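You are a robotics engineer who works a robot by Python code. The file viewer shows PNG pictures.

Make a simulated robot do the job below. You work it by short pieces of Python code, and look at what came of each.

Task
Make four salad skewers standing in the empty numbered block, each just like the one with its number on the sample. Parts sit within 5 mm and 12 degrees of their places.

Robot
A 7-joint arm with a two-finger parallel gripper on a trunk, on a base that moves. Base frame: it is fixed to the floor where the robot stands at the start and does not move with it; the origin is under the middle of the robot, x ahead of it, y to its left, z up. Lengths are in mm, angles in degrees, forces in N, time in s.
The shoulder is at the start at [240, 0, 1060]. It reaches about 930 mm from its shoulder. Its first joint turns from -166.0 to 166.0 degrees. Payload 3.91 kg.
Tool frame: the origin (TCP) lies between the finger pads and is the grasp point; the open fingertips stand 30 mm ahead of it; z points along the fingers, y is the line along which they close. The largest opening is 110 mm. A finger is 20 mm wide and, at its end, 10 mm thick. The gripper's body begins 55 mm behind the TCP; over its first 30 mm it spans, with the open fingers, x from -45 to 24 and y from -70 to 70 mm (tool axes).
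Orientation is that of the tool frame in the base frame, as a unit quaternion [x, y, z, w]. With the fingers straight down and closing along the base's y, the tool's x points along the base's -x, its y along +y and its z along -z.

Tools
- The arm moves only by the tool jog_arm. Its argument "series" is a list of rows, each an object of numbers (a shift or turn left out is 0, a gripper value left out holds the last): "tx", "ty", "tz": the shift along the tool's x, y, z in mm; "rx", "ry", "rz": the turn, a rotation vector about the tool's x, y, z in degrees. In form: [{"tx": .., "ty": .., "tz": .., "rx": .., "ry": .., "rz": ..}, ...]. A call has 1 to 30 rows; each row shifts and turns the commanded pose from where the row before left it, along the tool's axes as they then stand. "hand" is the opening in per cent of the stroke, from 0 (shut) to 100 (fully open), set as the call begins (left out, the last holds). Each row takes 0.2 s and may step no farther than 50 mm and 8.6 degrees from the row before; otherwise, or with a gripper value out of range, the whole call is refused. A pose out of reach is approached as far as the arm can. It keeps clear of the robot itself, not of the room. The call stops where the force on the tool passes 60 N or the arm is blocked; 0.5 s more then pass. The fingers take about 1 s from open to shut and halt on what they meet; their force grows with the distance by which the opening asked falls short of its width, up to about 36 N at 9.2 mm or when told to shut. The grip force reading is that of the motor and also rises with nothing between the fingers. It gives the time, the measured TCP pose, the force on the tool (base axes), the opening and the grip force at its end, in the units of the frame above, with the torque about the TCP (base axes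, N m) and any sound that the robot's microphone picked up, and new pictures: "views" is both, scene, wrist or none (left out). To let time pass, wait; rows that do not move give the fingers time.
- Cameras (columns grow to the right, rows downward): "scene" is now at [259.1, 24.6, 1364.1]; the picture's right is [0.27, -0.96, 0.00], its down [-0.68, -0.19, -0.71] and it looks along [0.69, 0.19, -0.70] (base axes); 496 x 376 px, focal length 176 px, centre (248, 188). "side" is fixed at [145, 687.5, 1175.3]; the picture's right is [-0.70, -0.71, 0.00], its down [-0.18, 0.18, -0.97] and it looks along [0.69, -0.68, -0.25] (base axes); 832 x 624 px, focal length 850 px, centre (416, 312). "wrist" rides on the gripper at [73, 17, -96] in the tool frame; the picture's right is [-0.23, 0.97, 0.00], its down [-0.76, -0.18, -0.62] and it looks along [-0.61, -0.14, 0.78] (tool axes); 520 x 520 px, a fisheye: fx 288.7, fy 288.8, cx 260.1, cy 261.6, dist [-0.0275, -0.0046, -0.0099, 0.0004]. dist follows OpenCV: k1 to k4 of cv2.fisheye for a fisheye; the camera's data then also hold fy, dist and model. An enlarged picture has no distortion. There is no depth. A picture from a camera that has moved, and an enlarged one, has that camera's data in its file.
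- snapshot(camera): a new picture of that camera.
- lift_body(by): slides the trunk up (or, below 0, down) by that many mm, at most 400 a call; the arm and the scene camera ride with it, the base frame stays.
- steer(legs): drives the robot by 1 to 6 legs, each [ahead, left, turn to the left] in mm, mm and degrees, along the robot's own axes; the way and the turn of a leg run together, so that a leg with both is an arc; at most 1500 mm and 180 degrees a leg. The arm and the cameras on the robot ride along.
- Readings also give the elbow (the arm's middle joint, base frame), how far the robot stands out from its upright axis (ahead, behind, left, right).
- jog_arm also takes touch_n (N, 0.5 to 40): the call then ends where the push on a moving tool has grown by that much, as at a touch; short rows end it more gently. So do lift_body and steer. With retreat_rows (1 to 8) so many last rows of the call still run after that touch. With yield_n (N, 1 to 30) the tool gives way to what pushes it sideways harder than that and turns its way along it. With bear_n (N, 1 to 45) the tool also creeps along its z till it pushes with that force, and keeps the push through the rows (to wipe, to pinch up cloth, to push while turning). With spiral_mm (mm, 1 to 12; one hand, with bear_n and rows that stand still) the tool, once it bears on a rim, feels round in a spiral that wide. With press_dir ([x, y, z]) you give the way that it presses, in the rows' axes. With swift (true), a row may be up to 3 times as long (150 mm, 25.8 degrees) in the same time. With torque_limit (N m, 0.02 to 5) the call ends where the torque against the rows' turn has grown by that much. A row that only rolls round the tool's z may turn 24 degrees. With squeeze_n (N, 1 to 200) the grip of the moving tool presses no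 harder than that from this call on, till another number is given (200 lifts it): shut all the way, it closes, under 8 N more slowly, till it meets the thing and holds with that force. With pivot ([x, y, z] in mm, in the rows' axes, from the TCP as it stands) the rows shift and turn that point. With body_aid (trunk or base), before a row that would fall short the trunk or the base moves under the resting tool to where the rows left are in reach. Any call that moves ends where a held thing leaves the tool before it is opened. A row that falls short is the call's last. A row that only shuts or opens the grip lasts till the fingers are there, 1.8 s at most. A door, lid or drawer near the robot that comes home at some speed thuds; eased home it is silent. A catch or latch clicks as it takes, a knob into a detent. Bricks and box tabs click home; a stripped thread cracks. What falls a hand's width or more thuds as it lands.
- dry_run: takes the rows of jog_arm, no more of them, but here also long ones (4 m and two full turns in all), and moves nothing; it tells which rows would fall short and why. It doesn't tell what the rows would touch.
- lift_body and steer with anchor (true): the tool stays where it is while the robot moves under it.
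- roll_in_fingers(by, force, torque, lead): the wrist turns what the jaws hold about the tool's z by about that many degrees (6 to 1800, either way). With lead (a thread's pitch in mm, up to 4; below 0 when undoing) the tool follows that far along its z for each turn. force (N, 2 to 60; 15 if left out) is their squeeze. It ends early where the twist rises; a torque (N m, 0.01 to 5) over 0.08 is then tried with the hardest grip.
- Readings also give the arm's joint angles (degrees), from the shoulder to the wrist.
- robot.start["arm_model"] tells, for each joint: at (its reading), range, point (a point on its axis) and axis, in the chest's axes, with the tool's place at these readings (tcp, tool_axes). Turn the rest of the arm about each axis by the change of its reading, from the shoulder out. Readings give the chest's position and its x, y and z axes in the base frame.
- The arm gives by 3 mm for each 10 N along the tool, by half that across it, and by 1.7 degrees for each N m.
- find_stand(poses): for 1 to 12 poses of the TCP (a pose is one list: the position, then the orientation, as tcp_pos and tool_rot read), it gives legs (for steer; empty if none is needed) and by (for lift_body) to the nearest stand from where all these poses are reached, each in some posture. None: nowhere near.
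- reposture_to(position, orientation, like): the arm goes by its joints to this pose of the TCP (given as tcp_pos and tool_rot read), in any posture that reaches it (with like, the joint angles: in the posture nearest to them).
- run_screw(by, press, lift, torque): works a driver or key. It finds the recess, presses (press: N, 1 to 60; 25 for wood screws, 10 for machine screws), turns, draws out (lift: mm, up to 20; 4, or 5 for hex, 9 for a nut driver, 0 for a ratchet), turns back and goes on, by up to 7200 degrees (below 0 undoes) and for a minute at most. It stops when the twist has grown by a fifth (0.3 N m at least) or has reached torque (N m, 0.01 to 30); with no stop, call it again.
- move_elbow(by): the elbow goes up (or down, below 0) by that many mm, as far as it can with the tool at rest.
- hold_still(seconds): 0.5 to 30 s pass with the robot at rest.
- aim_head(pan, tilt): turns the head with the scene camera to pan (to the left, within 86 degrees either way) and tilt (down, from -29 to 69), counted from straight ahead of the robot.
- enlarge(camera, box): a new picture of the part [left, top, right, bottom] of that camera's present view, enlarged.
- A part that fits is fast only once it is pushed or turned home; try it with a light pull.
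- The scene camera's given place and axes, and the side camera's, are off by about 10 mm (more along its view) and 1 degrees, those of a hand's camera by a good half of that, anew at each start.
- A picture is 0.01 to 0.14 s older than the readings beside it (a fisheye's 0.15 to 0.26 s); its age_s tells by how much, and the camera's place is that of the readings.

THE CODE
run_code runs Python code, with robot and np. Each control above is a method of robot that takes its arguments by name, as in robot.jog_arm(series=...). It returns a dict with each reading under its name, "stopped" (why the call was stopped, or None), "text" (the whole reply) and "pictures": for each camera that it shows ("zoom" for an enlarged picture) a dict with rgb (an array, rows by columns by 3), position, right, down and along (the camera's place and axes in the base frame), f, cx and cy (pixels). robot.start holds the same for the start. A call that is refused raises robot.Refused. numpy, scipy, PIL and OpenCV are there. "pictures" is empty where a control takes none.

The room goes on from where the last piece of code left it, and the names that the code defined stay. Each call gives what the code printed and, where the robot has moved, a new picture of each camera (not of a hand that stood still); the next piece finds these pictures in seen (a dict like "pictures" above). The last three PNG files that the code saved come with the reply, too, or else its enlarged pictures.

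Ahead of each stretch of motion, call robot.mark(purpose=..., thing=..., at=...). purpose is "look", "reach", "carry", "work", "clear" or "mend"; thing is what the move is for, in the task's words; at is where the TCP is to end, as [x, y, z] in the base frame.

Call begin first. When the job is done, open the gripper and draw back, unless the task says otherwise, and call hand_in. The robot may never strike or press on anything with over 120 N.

Request:
begin()

```text
The code runs in /workdir/runs/start0.
time: 0.0
tcp_pos: [486.2, 135.2, 1161.4]
tool_rot: [0.001, 1.0, 0.0, 0.0]
contact_force: [-0.1, 0.3, 0.0]
ft_torque: [-0.01, -0.01, 0.0]
width: 110.0
finger_force: 0.1
joint angles: [36.6, 107.9, -45.0, 120.9, -47.8, 114.8, -78.6]
elbow: [523.5, -181.2, 1192.9]
trunk travel left (down, up): [-575.0, 107.0]
robot x, y, heading: [-0.2, 1.8, -0.1]
stands out: [595.0, 340.0, 340.0, 340.0]
chest position: [138.9, -0.1, 1060.7]
chest axes: [[1.0, 0.0, 0.0], [0.0, 1.0, 0.0], [0.0, 0.0, 1.0]]
head pan, tilt: [15.4, 44.5]
at 0 s; pictures: scene, wrist, side
```

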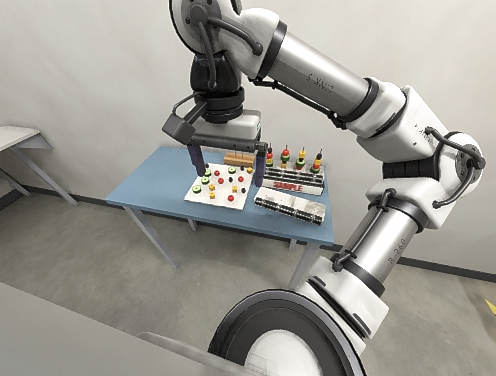

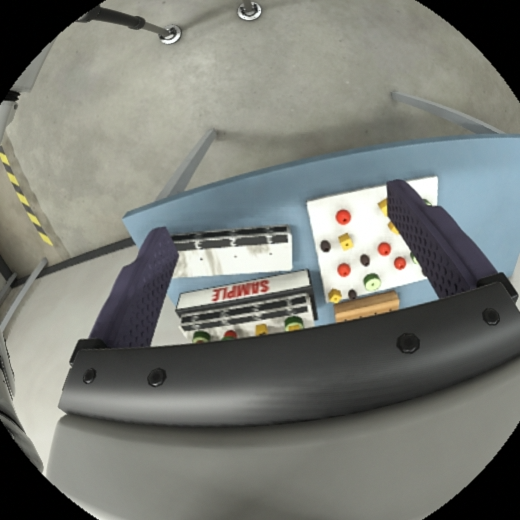

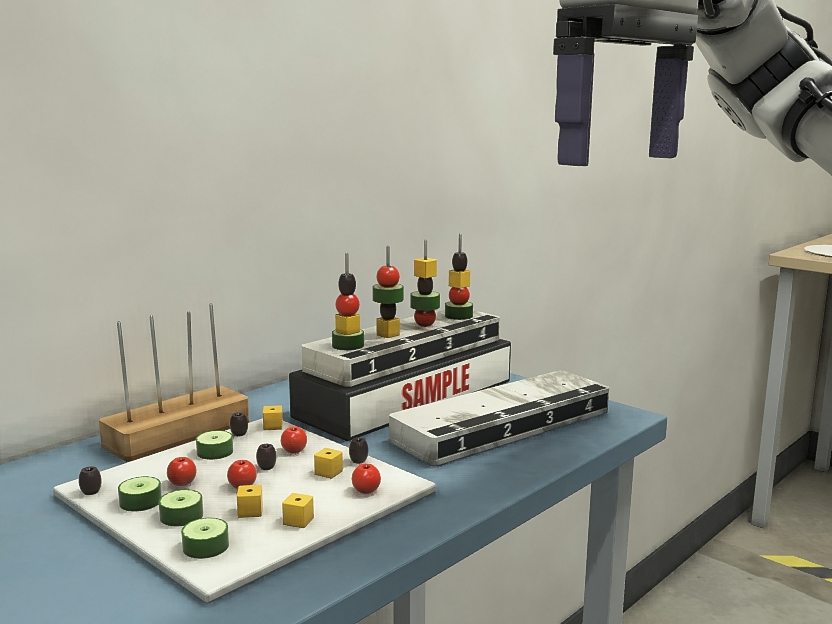

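```python
import pickle, os
from PIL import Image
print(robot.start.keys())
print(robot.start['arm_model'])
for k,v in robot.start['pictures'].items():
    print(k,{a:b for a,b in v.items() if a!='rgb'})
def save(p,name,scale=1):
    im=Image.fromarray(np.asarray(p['rgb']).astype(np.uint8))
    if scale!=1: im=im.resize((int(im.width*scale),int(im.height*scale)),Image.LANCZOS)
    im.save(name)
Z={}
def zoom(cam,box,name):
    r=robot.enlarge(camera=cam,box=box)
    p=r['pictures']['zoom']
    Z[name]=p
    save(p,name+'.png')
    print(name,p['rgb'].shape,{a:b for a,b in p.items() if a!='rgb'})
    return p
zoom('side',[300,220,520,385],'s_sample')
zoom('side',[370,340,630,480],'s_block')
zoom('side',[40,380,450,610],'s_board')
```

```text
dict_keys(['stopped', 'text', 'time', 'tcp_pos', 'tool_rot', 'contact_force', 'ft_torque', 'width', 'finger_force', 'joint angles', 'elbow', 'trunk travel left (down, up)', 'robot x, y, heading', 'stands out', 'chest position', 'chest axes', 'head pan, tilt', 'pictures', 'arm_model'])
{'at': [36.64, 107.94, -44.98, 120.9, -47.81, 114.78, -78.58], 'range': [[-164.0, 164.0], [-66.0, 124.0], [-147.0, 147.0], [2.0, 147.0], [-164.0, 164.0], [-115.0, 115.0], [-172.0, 172.0]], 'point': [[100.0, 0.0, 100.0], [100.0, 0.0, 0.0], [182.4, -61.3, 33.3], [383.5, -179.8, 134.6], [390.4, -81.9, 204.5], [346.3, 136.0, 307.1], [346.3, 136.0, 237.1]], 'axis': [[0.0, 0.0, -1.0], [-0.5968, -0.8024, 0.0], [0.7634, -0.5678, 0.308], [-0.5969, -0.4377, 0.6724], [-0.1801, 0.8898, 0.4193], [-0.9802, -0.1982, -0.0002], [0.0002, 0.0002, -1.0]], 'slides': [False, False, False, False, False, False, False], 'tcp': [346.3, 136.0, 102.1], 'tool_axes': [[-1.0, -0.0003, -0.0002], [-0.0003, 1.0, 0.0002], [0.0002, 0.0002, -1.0]]}
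scene {'position': array([ 259.1,   24.6, 1364.1]), 'right': array([ 0.2661, -0.964 ,  0.    ]), 'down': array([-0.676 , -0.1866, -0.7129]), 'along': array([ 0.6872,  0.1897, -0.7012]), 'f': 176.5, 'cx': 248.0, 'cy': 188.0, 'age_s': 0.027}
wrist {'position': array([ 413.5,  151.9, 1258.2]), 'right': array([2.277e-01, 9.737e-01, 2.000e-04]), 'down': array([ 0.762 , -0.1783,  0.6225]), 'along': array([ 0.6062, -0.1416, -0.7827]), 'f': 288.7, 'cx': 260.1, 'cy': 261.6, 'fy': 288.8, 'dist': array([-0.0275, -0.0046, -0.0099,  0.0004]), 'model': 'fisheye', 'age_s': 0.196}
side {'position': array([ 145. ,  687.5, 1175.3]), 'right': array([-0.7046, -0.7096,  0.    ]), 'down': array([-0.1795,  0.1783, -0.9675]), 'along': array([ 0.6865, -0.6817, -0.253 ]), 'f': 849.9, 'cx': 416.0, 'cy': 312.0, 'age_s': 0.02}
s_sample (624, 832, 3) {'position': array([ 145. ,  687.5, 1175.3]), 'right': array([-0.7046, -0.7096,  0.    ]), 'down': array([-0.1795,  0.1783, -0.9675]), 'along': array([ 0.6865, -0.6817, -0.253 ]), 'f': 3214.1, 'cx': 438.7, 'cy': 347.9, 'age_s': 0.02}
s_block (624, 832, 3) {'position': array([ 145. ,  687.5, 1175.3]), 'right': array([-0.7046, -0.7096,  0.    ]), 'down': array([-0.1795,  0.1783, -0.9675]), 'along': array([ 0.6865, -0.6817, -0.253 ]), 'f': 2719.7, 'cx': 147.2, 'cy': -1.6, 'age_s': 0.02}
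s_board (624, 832, 3) {'position': array([ 145. ,  687.5, 1175.3]), 'right': array([-0.7046, -0.7096,  0.    ]), 'down': array([-0.1795,  0.1783, -0.9675]), 'along': array([ 0.6865, -0.6817, -0.253 ]), 'f': 1724.7, 'cx': 763.0, 'cy': -9.1, 'age_s': 0.02}
at 0 s; pictures: s_sample.png, s_block.png, s_board.png
```

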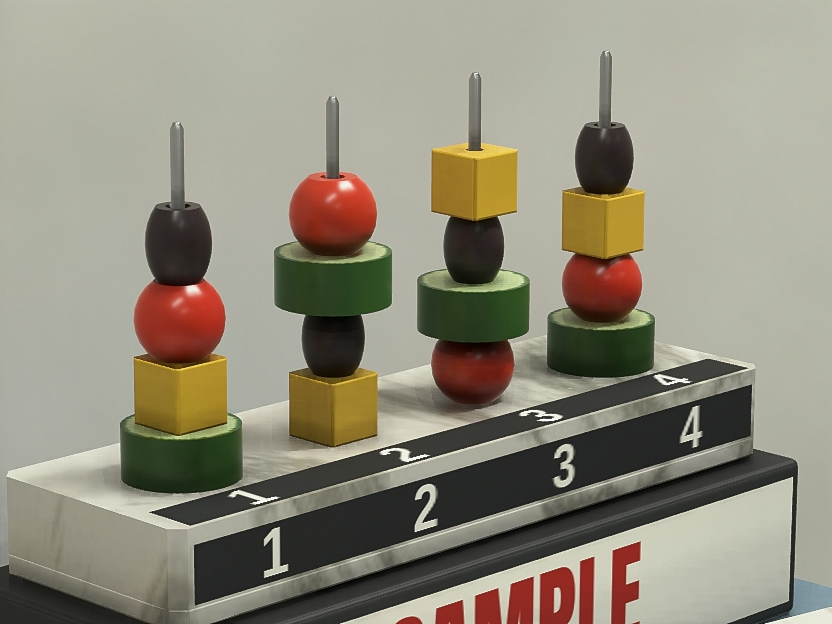

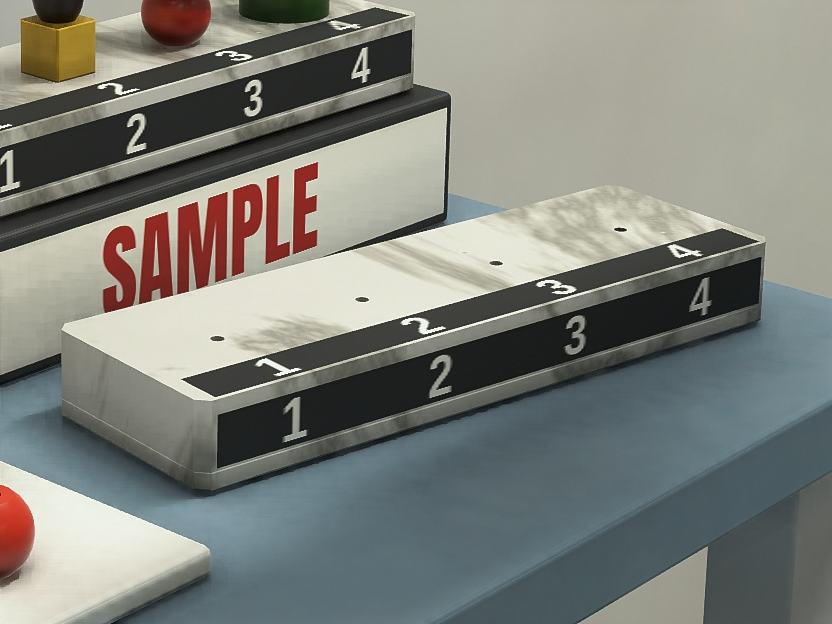

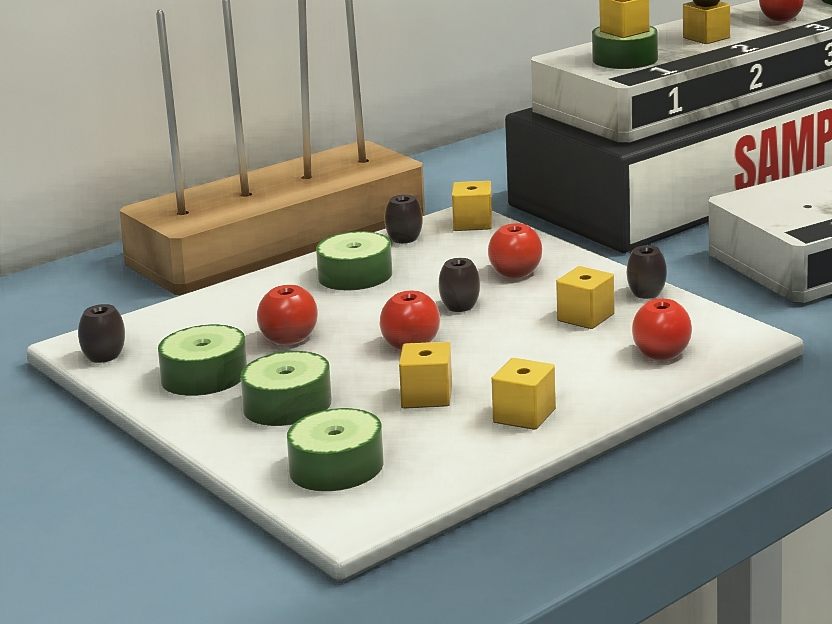

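```python
zoom('scene',[170,130,340,240],'c_all')
zoom('wrist',[160,170,440,360],'w_all')
zoom('side',[80,290,280,470],'s_rack')
```

```text
c_all (376, 496, 3) {'position': array([ 259.1,   24.6, 1364.1]), 'right': array([ 0.2661, -0.964 ,  0.    ]), 'down': array([-0.676 , -0.1866, -0.7129]), 'along': array([ 0.6872,  0.1897, -0.7012]), 'f': 515.1, 'cx': 227.6, 'cy': 196.8, 'age_s': 0.027}
w_all (520, 520, 3) {'position': array([ 413.5,  151.9, 1258.2]), 'right': array([2.277e-01, 9.737e-01, 2.000e-04]), 'down': array([ 0.762 , -0.1783,  0.6225]), 'along': array([ 0.6062, -0.1416, -0.7827]), 'f': 450.9, 'cx': 171.1, 'cy': 252.5, 'age_s': 0.196}
s_rack (624, 832, 3) {'position': array([ 145. ,  687.5, 1175.3]), 'right': array([-0.7046, -0.7096,  0.    ]), 'down': array([-0.1795,  0.1783, -0.9675]), 'along': array([ 0.6865, -0.6817, -0.253 ]), 'f': 2946.3, 'cx': 1234.1, 'cy': 76.3, 'age_s': 0.02}
at 0 s; pictures: c_all.png, w_all.png, s_rack.png
```

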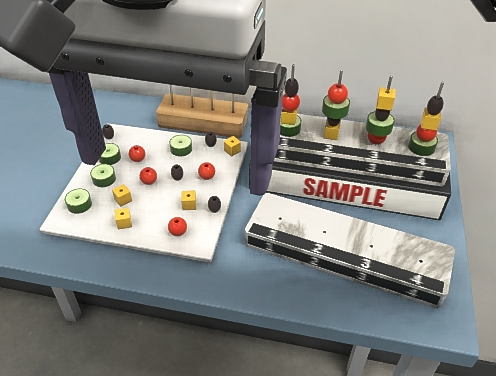

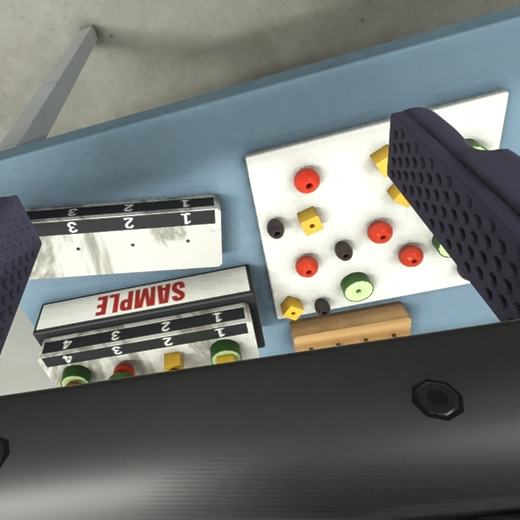

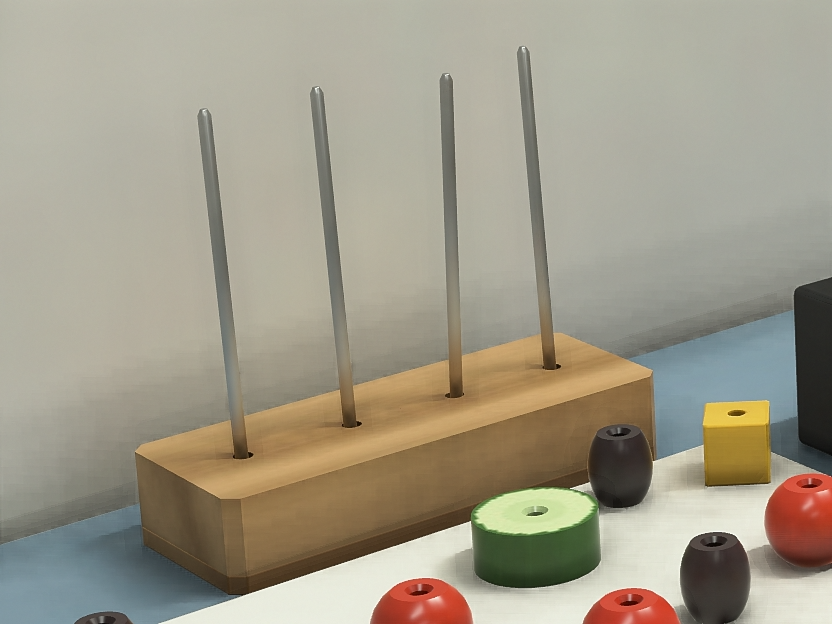

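```python
import cv2
def mosaic(cam,boxes,name,scale=6):
    # returns pinhole picture assembled from enlargements
    ps=[robot.enlarge(camera=cam,box=list(b))['pictures']['zoom'] for b in boxes]
    f=max(p['f'] for p in ps)
    xs=[];ys=[]
    for p in ps:
        h,w=p['rgb'].shape[:2]
        xs+=[(0-p['cx'])/p['f'],(w-p['cx'])/p['f']]; ys+=[(0-p['cy'])/p['f'],(h-p['cy'])/p['f']]
    cx=-min(xs)*f; cy=-min(ys)*f
    W=int((max(xs)-min(xs))*f); H=int((max(ys)-min(ys))*f)
    out=np.zeros((H,W,3),np.uint8)
    for p in ps:
        s=f/p['f']
        # pixel-corner convention assumed: u_out+0.5 = s*(u+0.5-cx_p)+cx
        M=np.array([[s,0,s*(0.5-p['cx'])+cx-0.5],[0,s,s*(0.5-p['cy'])+cy-0.5]])
        im=cv2.warpAffine(np.asarray(p['rgb']).astype(np.uint8),M,(W,H),flags=cv2.INTER_LINEAR,borderMode=cv2.BORDER_REPLICATE)
        m=cv2.warpAffine(np.ones(p['rgb'].shape[:2],np.uint8),M,(W,H),flags=cv2.INTER_NEAREST)
        out[m>0]=im[m>0]
    q=dict(ps[0]); q.update(rgb=out,f=f,cx=cx,cy=cy)
    Z[name]=q; save(q,name+'.png')
    print(name,out.shape,f,cx,cy)
    return q
def grid(x0,y0,nx,ny,w,h,ov=0.95):
    return [[x0+i*w*ov,y0+j*h*ov,x0+i*w*ov+w,y0+j*h*ov+h] for i in range(nx) for j in range(ny)]
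mosaic('side',grid(40,220,5,4,140,105,0.92),'S0')
mosaic('scene',grid(178,138,2,2,82,62,0.95),'C0')
mosaic('wrist',grid(165,170,3,2,92,92,0.92),'W0')
```

```text
S0 (2346, 3893, 3) 5050.8 2234.5 546.7
C0 (732, 967, 3) 1067.8 423.4 302.9
W0 (1188, 1607, 3) 1536.4 548.4657340794032 617.1003355979374
at 0 s; pictures: C0.png, W0.png
```

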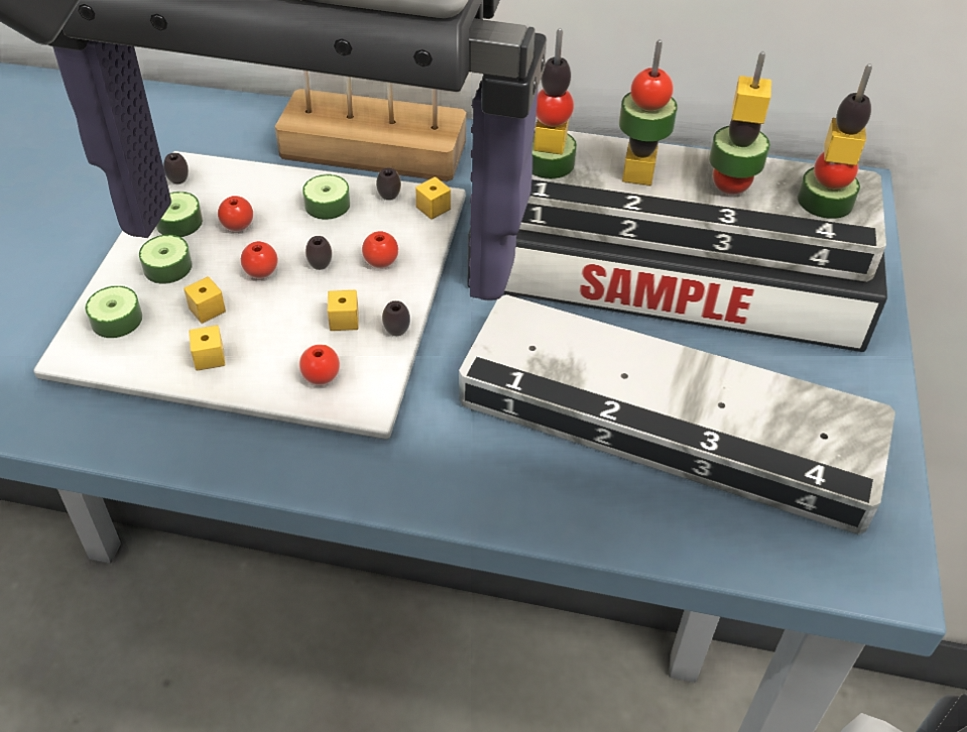

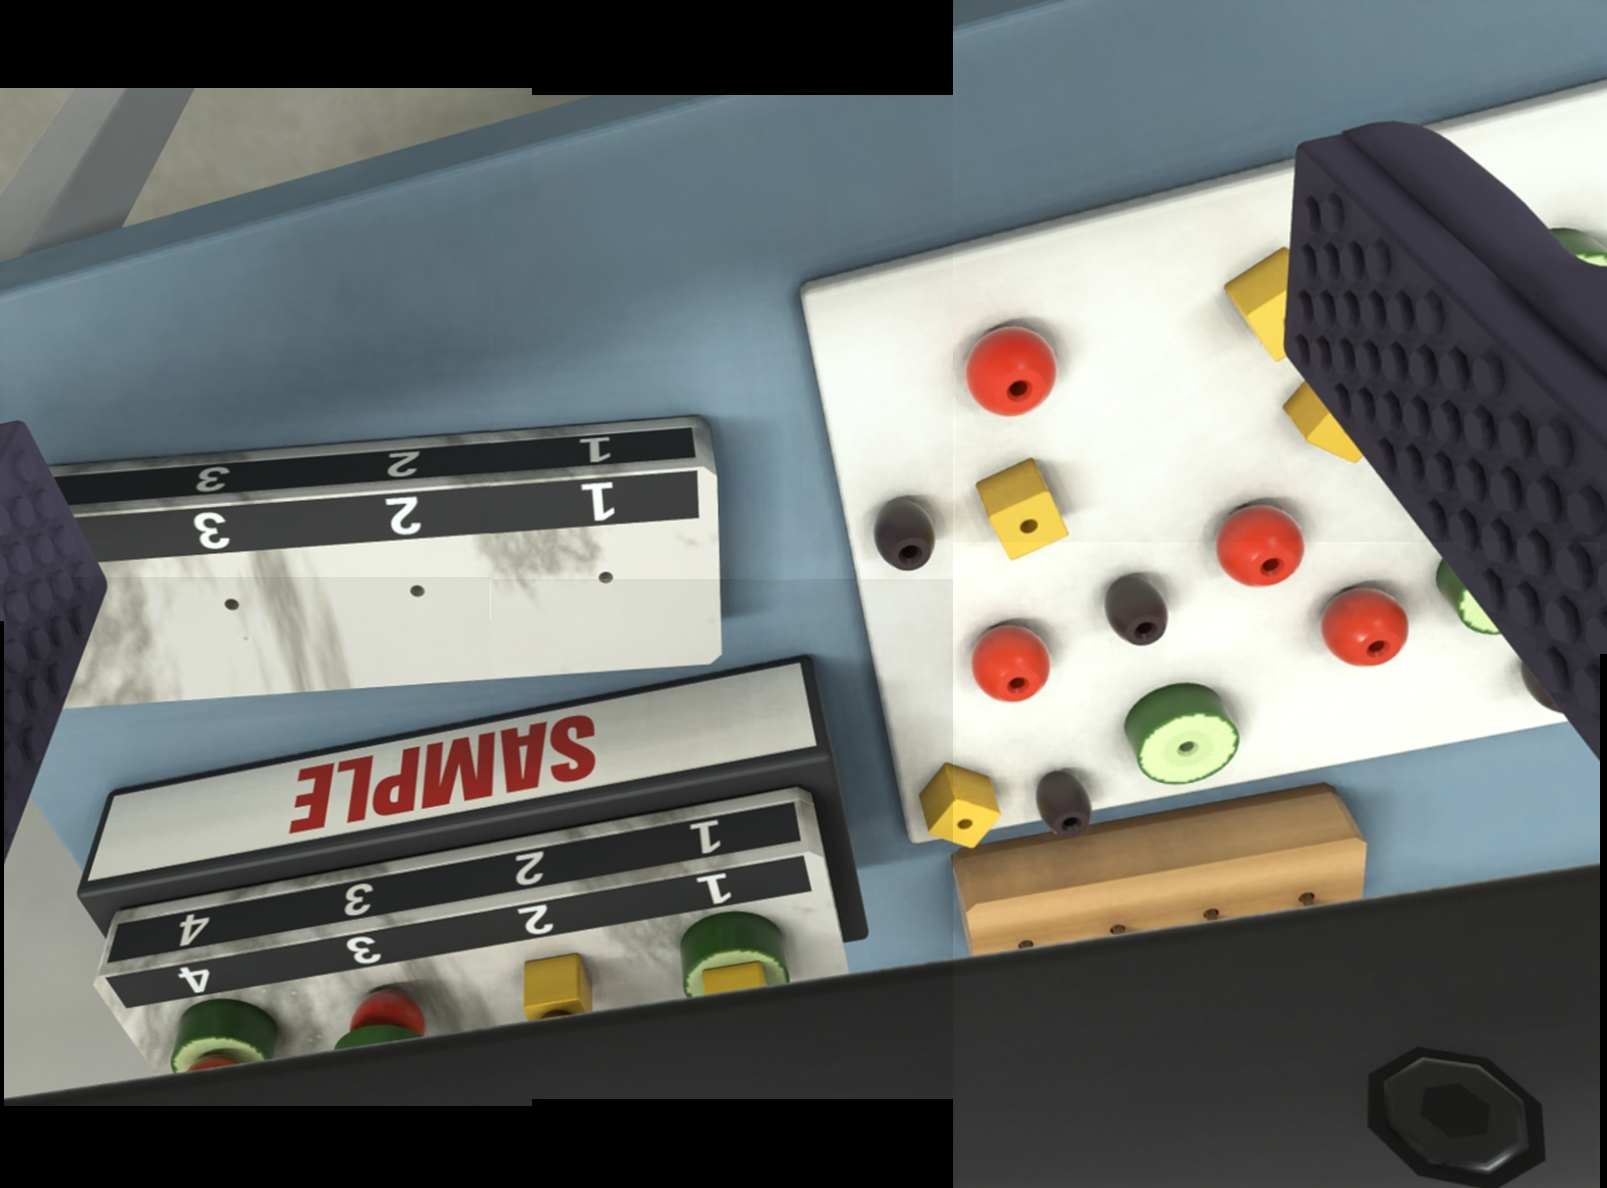

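```python
def crop(name,box,out,scale=1):
    im=Image.fromarray(np.asarray(Z[name]['rgb']).astype(np.uint8)).crop(box)
    if scale!=1: im=im.resize((int(im.width*scale),int(im.height*scale)),Image.BICUBIC)
    im.save(out)
crop('S0',(0,1000,1400,2300),'a.png')
crop('S0',(1000,1000,2400,2000),'b.png')
crop('S0',(2000,700,3500,1600),'c.png')
```

```text
at 0 s; pictures: a.png, b.png, c.png
```

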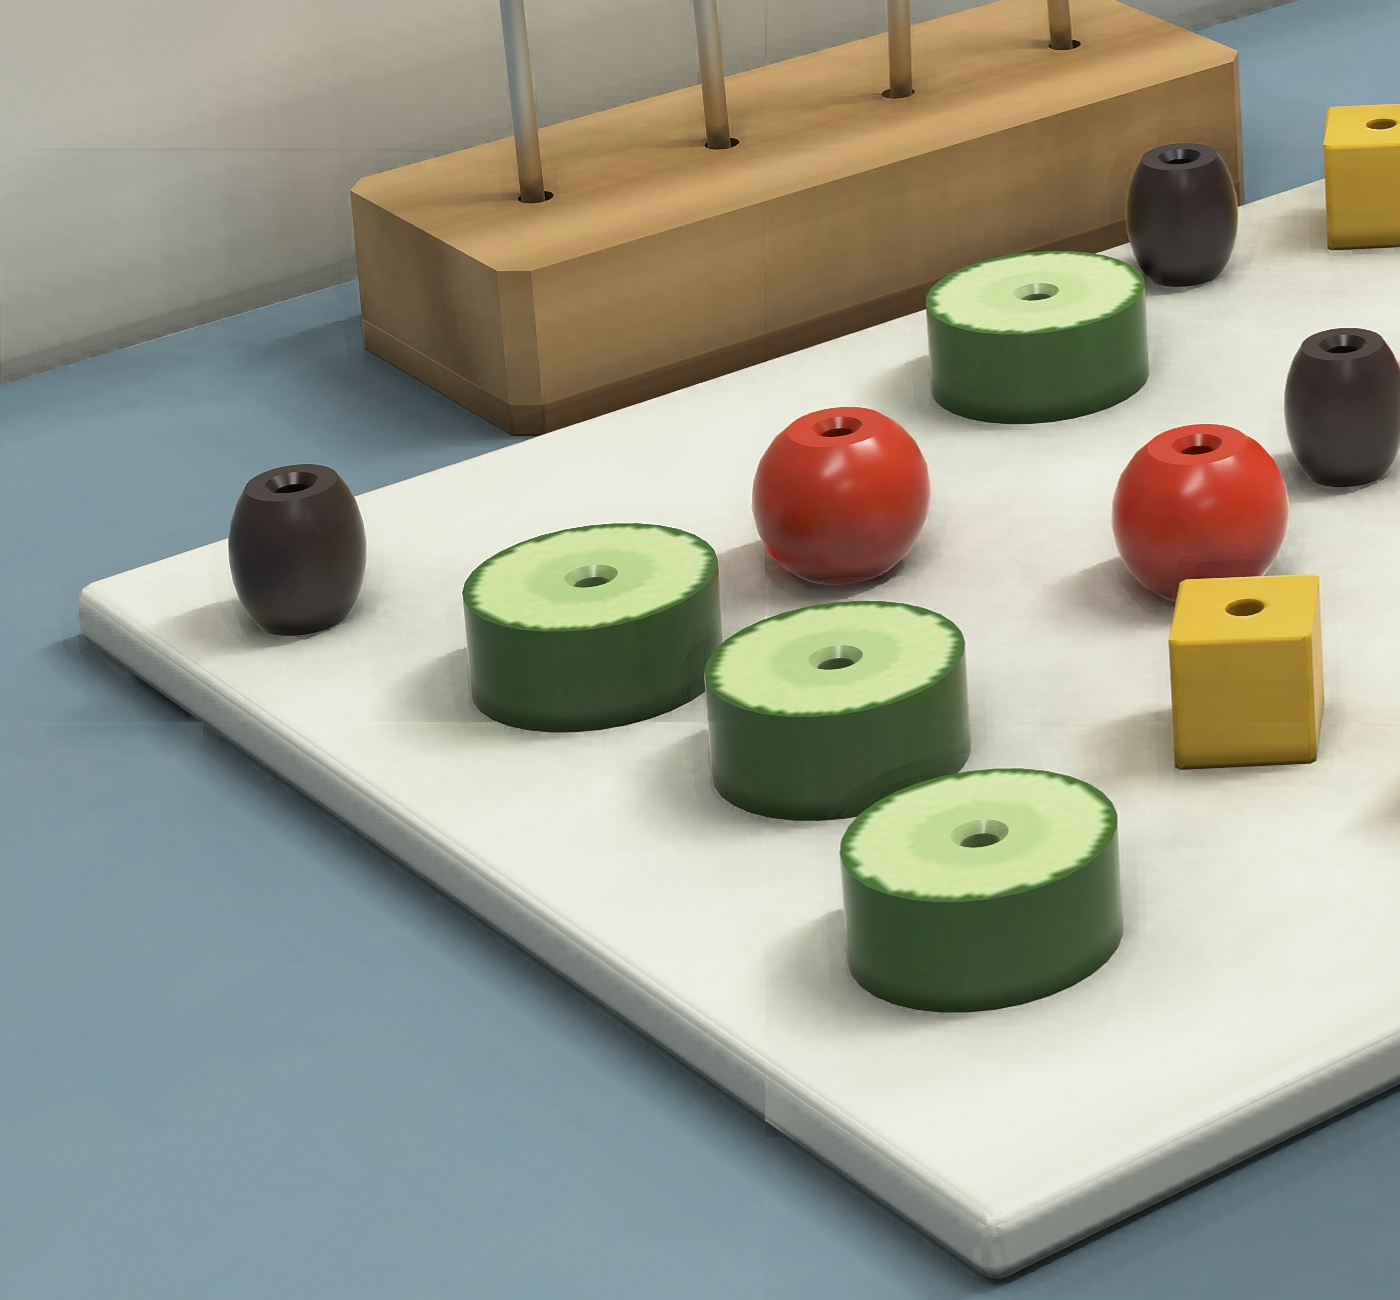

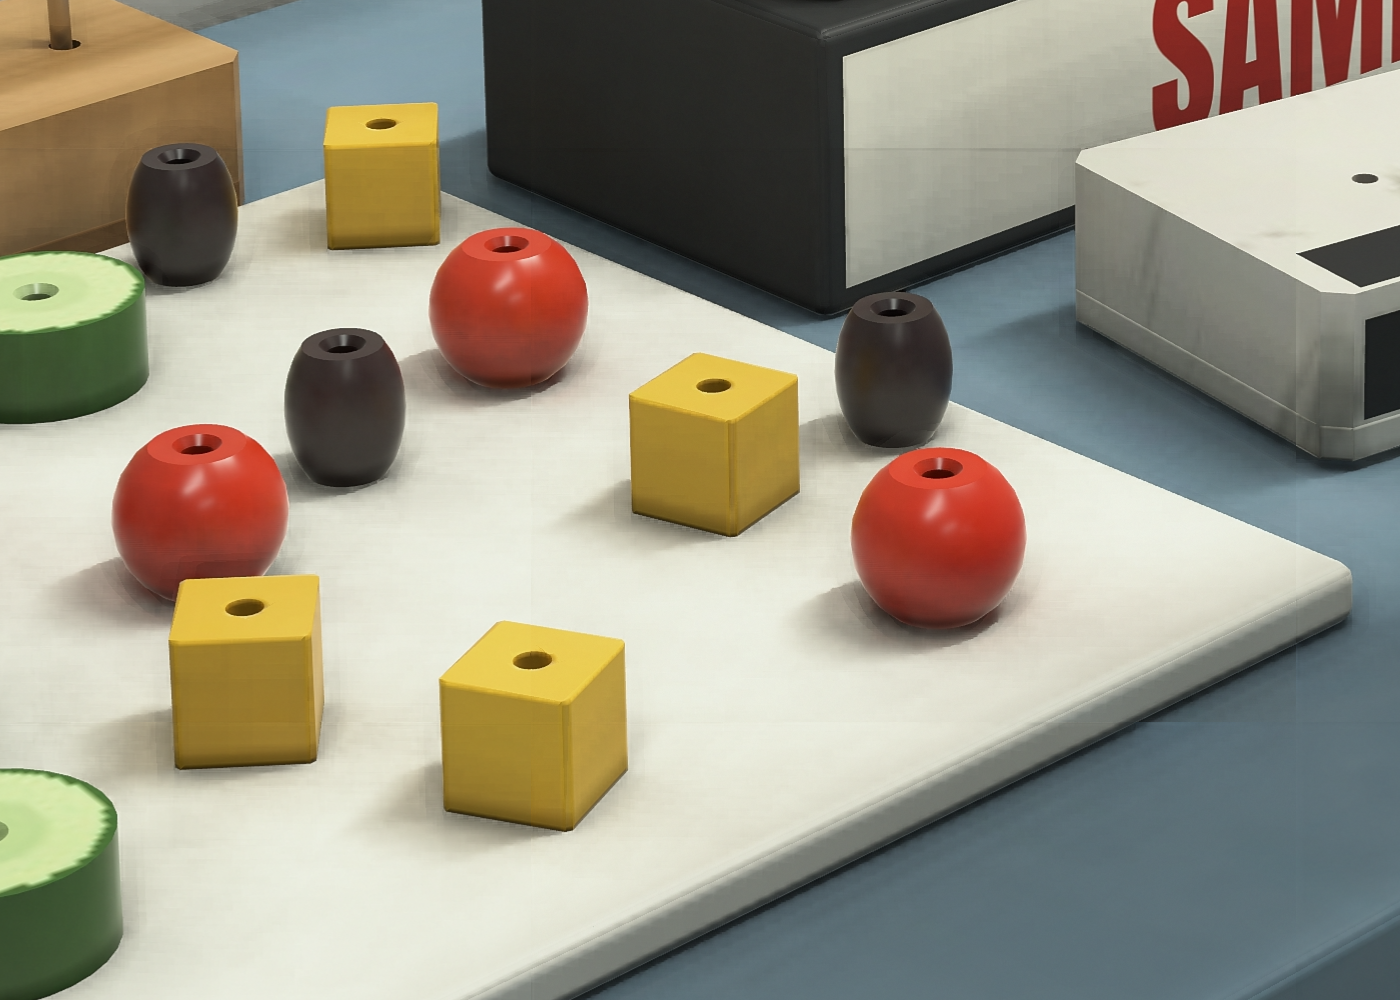

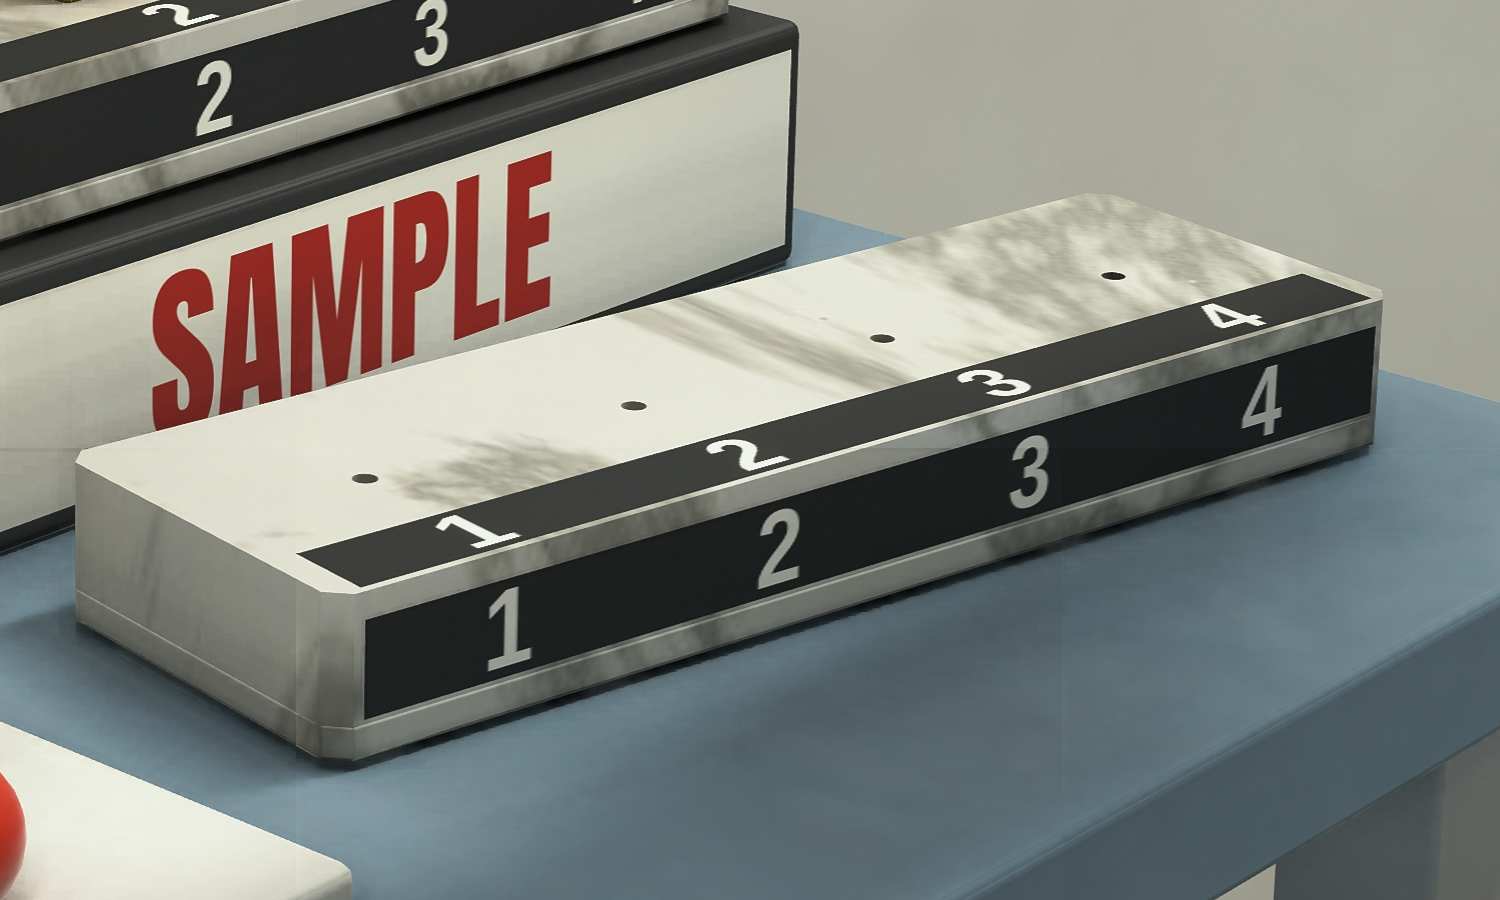

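```python
from scipy.spatial.transform import Rotation as Rot
from scipy.optimize import least_squares
np.set_printoptions(precision=2,suppress=True,linewidth=160)
def camR(p):
    R=np.stack([p['right'],p['down'],p['along']],1).astype(float)
    u,s,vt=np.linalg.svd(R); return u@vt
CAM={'side':np.zeros(6),'scene':np.zeros(6),'wrist':np.zeros(6)}
KIND={'S0':'side','C0':'scene','W0':'wrist'}
def campose(name,cams=None):
    cams=cams or CAM
    p=Z[name]; R=camR(p); e=cams[KIND[name]]
    return np.array(p['position'],float)+R@e[:3], R@Rot.from_rotvec(np.radians(e[3:6])).as_matrix()
def proj(name,X,cams=None):
    c,R=campose(name,cams); p=Z[name]
    q=(np.atleast_2d(X)-c)@R
    uv=np.stack([p['f']*q[:,0]/q[:,2]+p['cx'],p['f']*q[:,1]/q[:,2]+p['cy']],1)
    return uv[0] if np.ndim(X)==1 else uv
def ray(name,uv,cams=None):
    c,R=campose(name,cams); p=Z[name]
    d=R@np.array([(uv[0]-p['cx'])/p['f'],(uv[1]-p['cy'])/p['f'],1]); return c,d/np.linalg.norm(d)
def tri(obs):
    A=np.zeros((3,3));b=np.zeros(3)
    for n,uv in obs.items():
        c,d=ray(n,uv); P=np.eye(3)-np.outer(d,d); A+=P; b+=P@c
    return np.linalg.solve(A,b)
def onz(name,uv,z):
    c,d=ray(name,uv); return c+d*(z-c[2])/d[2]
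OBS={
'O1':{'S0':(291,1482),'C0':(175,158)},
'K1':{'S0':(591,1575),'C0':(177,205)},
'K2':{'S0':(835,1657),'C0':(164,250)},
'K3':{'S0':(980,1833),'C0':(112,303)},
'K4':{'S0':(1036,1291),'C0':(326,188),'W0':(1186,747)},
'T1':{'S0':(837,1426),'C0':(234,203),'W0':(1377,647)},
'T2':{'S0':(1197,1444),'C0':(258,249),'W0':(1271,565)},
'T3':{'S0':(1507,1244),'C0':(380,238),'W0':(1017,684)},
'T4':{'S0':(1938,1467),'C0':(319,353),'W0':(1018,389)},
'O2':{'S0':(1179,1156),'C0':(388,174),'W0':(1070,822)},
'O3':{'S0':(1342,1343),'C0':(318,241),'W0':(1144,629)},
'O4':{'S0':(1892,1305),'C0':(396,307),'W0':(909,552)},
'Q1':{'S0':(1381,1124),'C0':(433,188),'W0':(964,824)},
'Q2':{'S0':(1714,1386),'C0':(342,300),'W0':(1029,526)},
'Q3':{'S0':(1244,1607),'C0':(202,290)},
'Q4':{'S0':(1532,1660),'C0':(205,338)},
'H1':{'S0':(2365,1178),'C0':(532,348),'W0':(606,577)},
'H2':{'S0':(2633,1105.5),'C0':(624,376),'W0':(417,591)},
'H3':{'S0':(2882,1038.5),'C0':(721,405),'W0':(232,604)},
'H4':{'S0':(3113,975.5),'C0':(824,436)},
'R1':{'S0':(535,1196),'W0':(1306,898)},
'R2':{'S0':(721,1143),'W0':(1211,914)},
'R3':{'S0':(898,1093),'W0':(1118,929)},
'R4':{'S0':(1064,1044),'W0':(1026,944)},
}
PT={}
def bundle(extra=None,verbose=True):
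    names=list(OBS); X0=np.array([PT.get(n,None) if n in PT else tri(OBS[n]) for n in names])
    ks=['side','scene','wrist']
    x0=np.concatenate([np.concatenate([CAM[k] for k in ks]),X0.ravel()])
    def res(x,info=False):
        cams={k:x[6*i:6*i+6] for i,k in enumerate(ks)}; X=dict(zip(names,x[18:].reshape(-1,3)))
        r=[];inf=[]
        for k,s in zip(ks,[1,1,0.6]):
            r+=list(cams[k][:3]/(np.array([6,6,10])*s))+list(cams[k][3:]/(0.7*s))
        byv={}
        for n in names:
            for v,uv in OBS[n].items(): byv.setdefault(v,[]).append((n,uv))
        for v,l in byv.items():
            P=np.array([X[n] for n,_ in l]); uv=np.array([u for _,u in l],float)
            e=proj(v,P,cams)-uv
            sg={'side':1.2,'scene':0.9,'wrist':1.2}[KIND[v]]*Z[v].get('sg',1)
            r+=list((e/sg).ravel()); inf+=[(n,v,ee) for (n,_),ee in zip(l,e)]
        for g in 'OKTQHR':
            zs=np.array([X[n][2] for n in names if n[0]==g and len(n)==2]); r+=list((zs-zs.mean())/0.15)
        if extra: r+=list(extra(X,cams))
        return inf if info else np.array(r)
    s=least_squares(res,x0)
    for i,k in enumerate(ks): CAM[k]=s.x[6*i:6*i+6]
    PT.update(dict(zip(names,s.x[18:].reshape(-1,3))))
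    if verbose:
        print('cost',s.cost,CAM)
        inf=res(s.x,True)
        for n in names: print(n,PT[n],[(v,np.round(e,1).tolist()) for m,v,e in inf if m==n])
    return s
s=bundle()
for a,b in [('H1','H2'),('H2','H3'),('H3','H4'),('R1','R2'),('R2','R3'),('R3','R4')]: print(a,b,np.linalg.norm(PT[a]-PT[b]))
crop('S0',(300,400,1300,1300),'a.png')
crop('S0',(1500,0,2900,1100),'b.png')
```

```text
cost 16.345017755007042 {'side': array([ 2.65, -1.61, -2.9 ,  0.37, -0.45, -0.36]), 'scene': array([-9.9 ,  2.74, -9.67, -0.8 , -0.79,  0.56]), 'wrist': array([-1.67,  2.44,  8.35,  0.26, -0.22,  0.08])}
O1 [839.39 408.91 856.08] [('S0', [0.2, -0.1]), ('C0', [-0.6, -0.6])]
K1 [791.56 385.91 850.09] [('S0', [-0.2, -0.6]), ('C0', [-0.2, 1.2])]
K2 [743.41 373.54 850.13] [('S0', [-0.2, -0.1]), ('C0', [0.2, 0.7])]
K3 [685.05 385.17 850.12] [('S0', [-0.1, -0.1]), ('C0', [0.0, 0.4])]
K4 [839.27 282.9  850.14] [('S0', [0.1, 0.4]), ('C0', [0.5, 0.8]), ('W0', [0.6, 0.9])]
T1 [799.34 341.36 857.  ] [('S0', [0.1, 0.6]), ('C0', [0.2, -0.8]), ('W0', [-0.1, 0.0])]
T2 [756.1  305.3  856.96] [('S0', [0.2, 0.1]), ('C0', [-0.4, -0.8]), ('W0', [-0.1, 0.1])]
T3 [788.39 223.98 856.97] [('S0', [-0.0, 0.0]), ('C0', [-0.1, 0.1]), ('W0', [-0.1, 0.0])]
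T4 [672.5  229.72 856.94] [('S0', [0.3, -0.0]), ('C0', [-0.7, -0.3]), ('W0', [-0.1, 0.4])]
O2 [862.01 240.15 856.13] [('S0', [0.4, 0.8]), ('C0', [0.3, -0.7]), ('W0', [0.6, 0.8])]
O3 [774.67 266.33 856.1 ] [('S0', [0.1, -0.2]), ('C0', [-0.0, 0.4]), ('W0', [0.4, 0.4])]
O4 [725.55 193.41 856.15] [('S0', [0.5, 0.8]), ('C0', [-0.3, -0.0]), ('W0', [0.2, 1.4])]
Q1 [855.64 202.37 854.11] [('S0', [-0.2, -0.2]), ('C0', [0.6, 0.3]), ('W0', [0.2, -0.5])]
Q2 [724.51 231.23 854.09] [('S0', [-0.6, -0.7]), ('C0', [0.2, 0.1]), ('W0', [-0.6, -1.4])]
Q3 [709.67 327.86 854.15] [('S0', [-0.0, 0.5]), ('C0', [0.5, -0.3])]
Q4 [668.39 308.02 854.08] [('S0', [0.1, -0.1]), ('C0', [-0.3, -0.4])]
H1 [712.51  97.25 855.84] [('S0', [-0.5, 0.3]), ('C0', [0.2, 0.1]), ('W0', [-0.7, -0.5])]
H2 [704.14  36.57 855.79] [('S0', [0.0, -0.1]), ('C0', [0.2, -0.2]), ('W0', [0.2, -0.3])]
H3 [695.51 -23.95 855.78] [('S0', [0.0, -0.2]), ('C0', [-0.1, 0.2]), ('W0', [0.1, 0.1])]
H4 [687.19 -84.86 855.77] [('S0', [0.1, -0.4]), ('C0', [-0.3, -0.0])]
R1 [926.62 327.68 854.33] [('S0', [-0.1, -0.4]), ('W0', [-0.1, -0.6])]
R2 [927.76 292.31 854.33] [('S0', [-0.2, -0.4]), ('W0', [-0.2, -0.7])]
R3 [928.55 256.94 854.35] [('S0', [-0.2, -0.2]), ('W0', [-0.4, -0.6])]
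R4 [930.05 221.45 854.37] [('S0', [0.0, 0.5]), ('W0', [-0.2, 0.4])]
H1 H2 61.26249648393536
H2 H3 61.13465539691155
H3 H4 61.47103584900518
R1 R2 35.38539601163143
R2 R3 35.378376839717326
R3 R4 35.5213898458721
at 0 s; pictures: a.png, b.png
```

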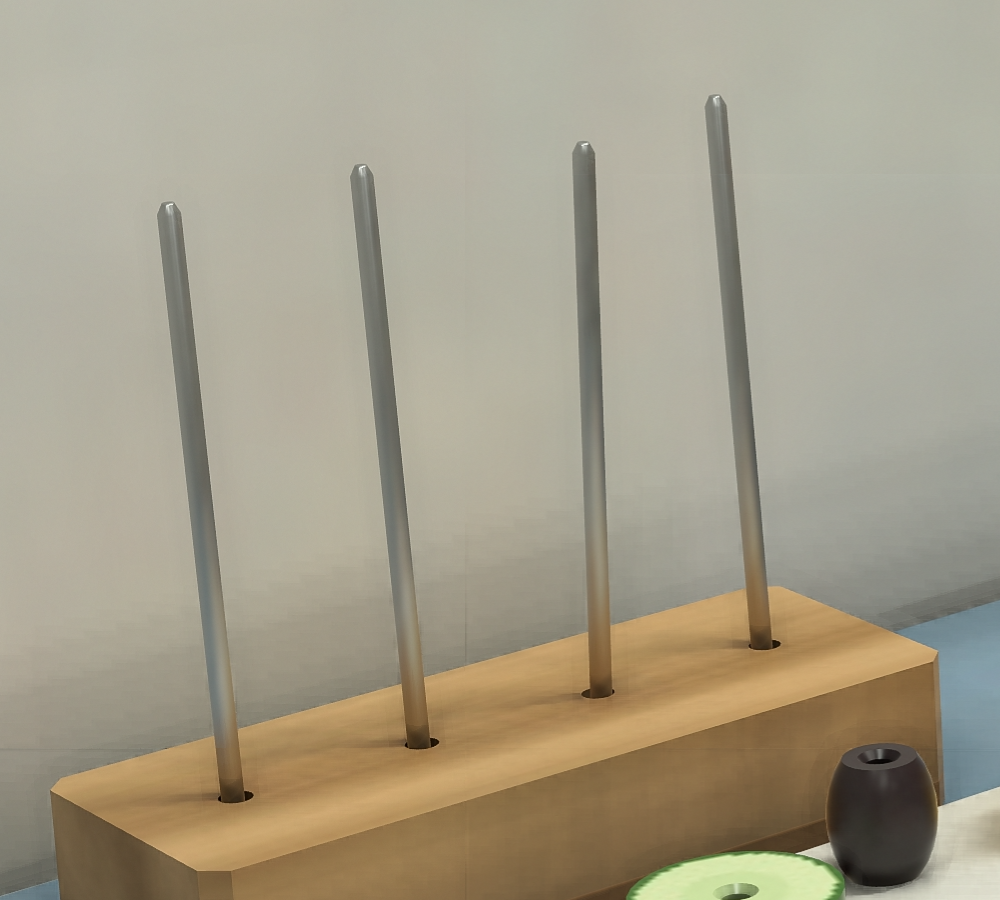

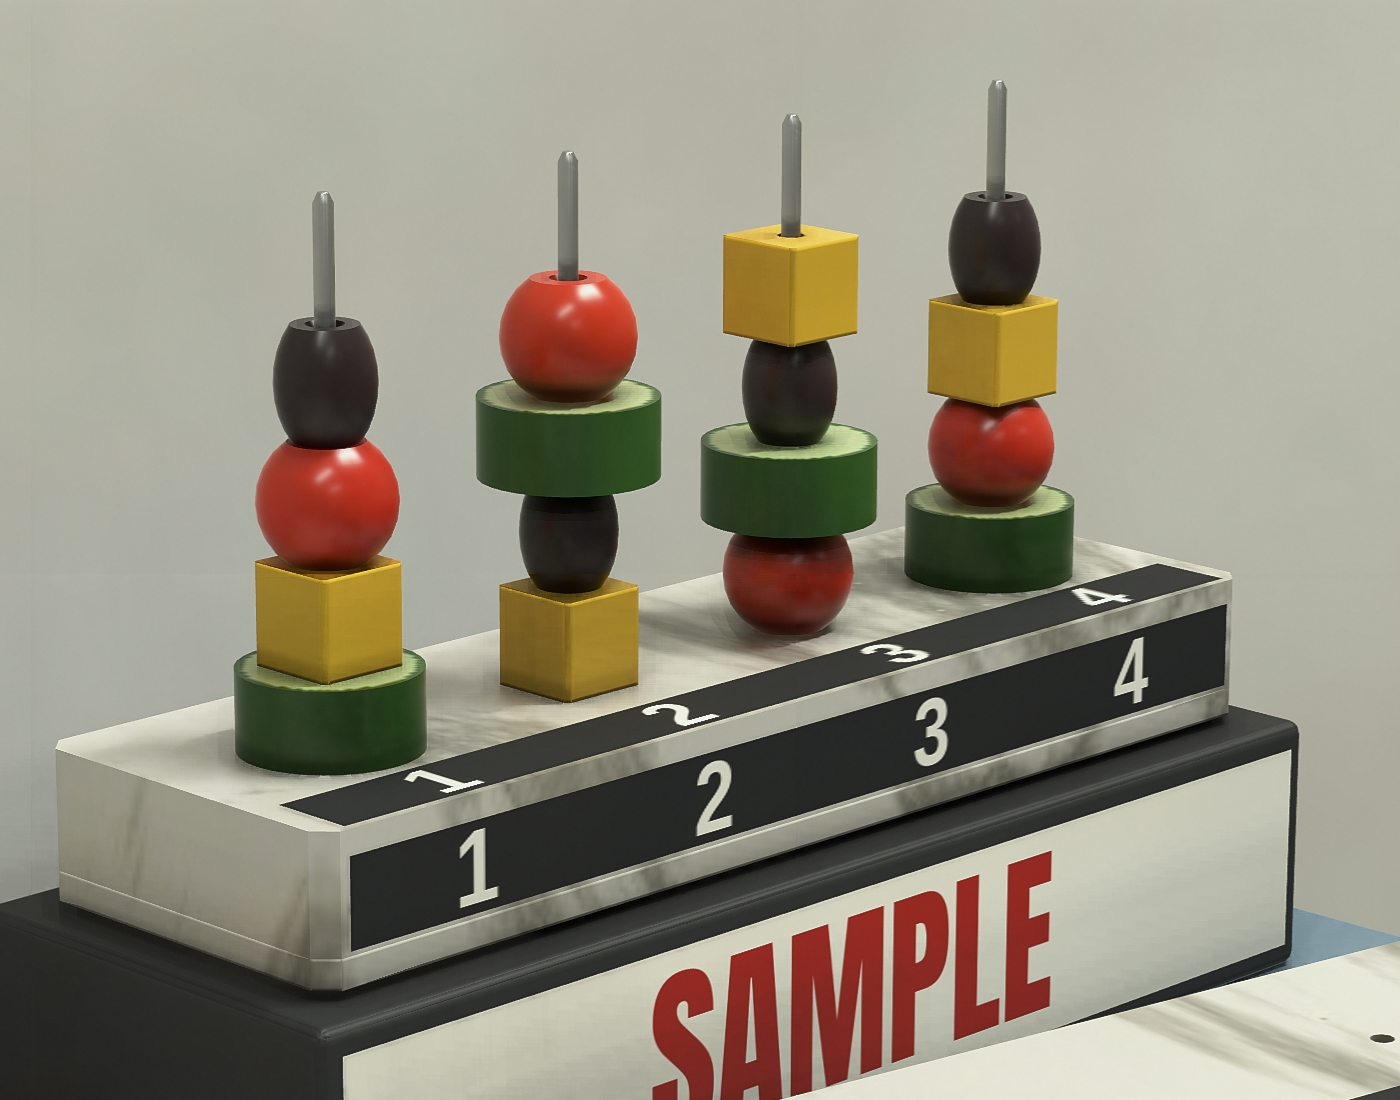

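```python
mosaic('side',grid(540,0,2,2,140,105,0.9),'S0g')
mosaic('scene',grid(150,40,2,3,82,62,0.9),'C0g')
mosaic('wrist',grid(50,150,5,3,92,92,0.95),'W0g')
```

```text
S0g (1185, 1580, 3) 5050.8 -736.9 1854.2
C0g (1051, 942, 3) 1067.8 592.8 895.7
W0g (2533, 3815, 3) 1582.2 1730.0063694267517 1025.9376427764528
at 0 s; pictures: S0g.png, C0g.png
```

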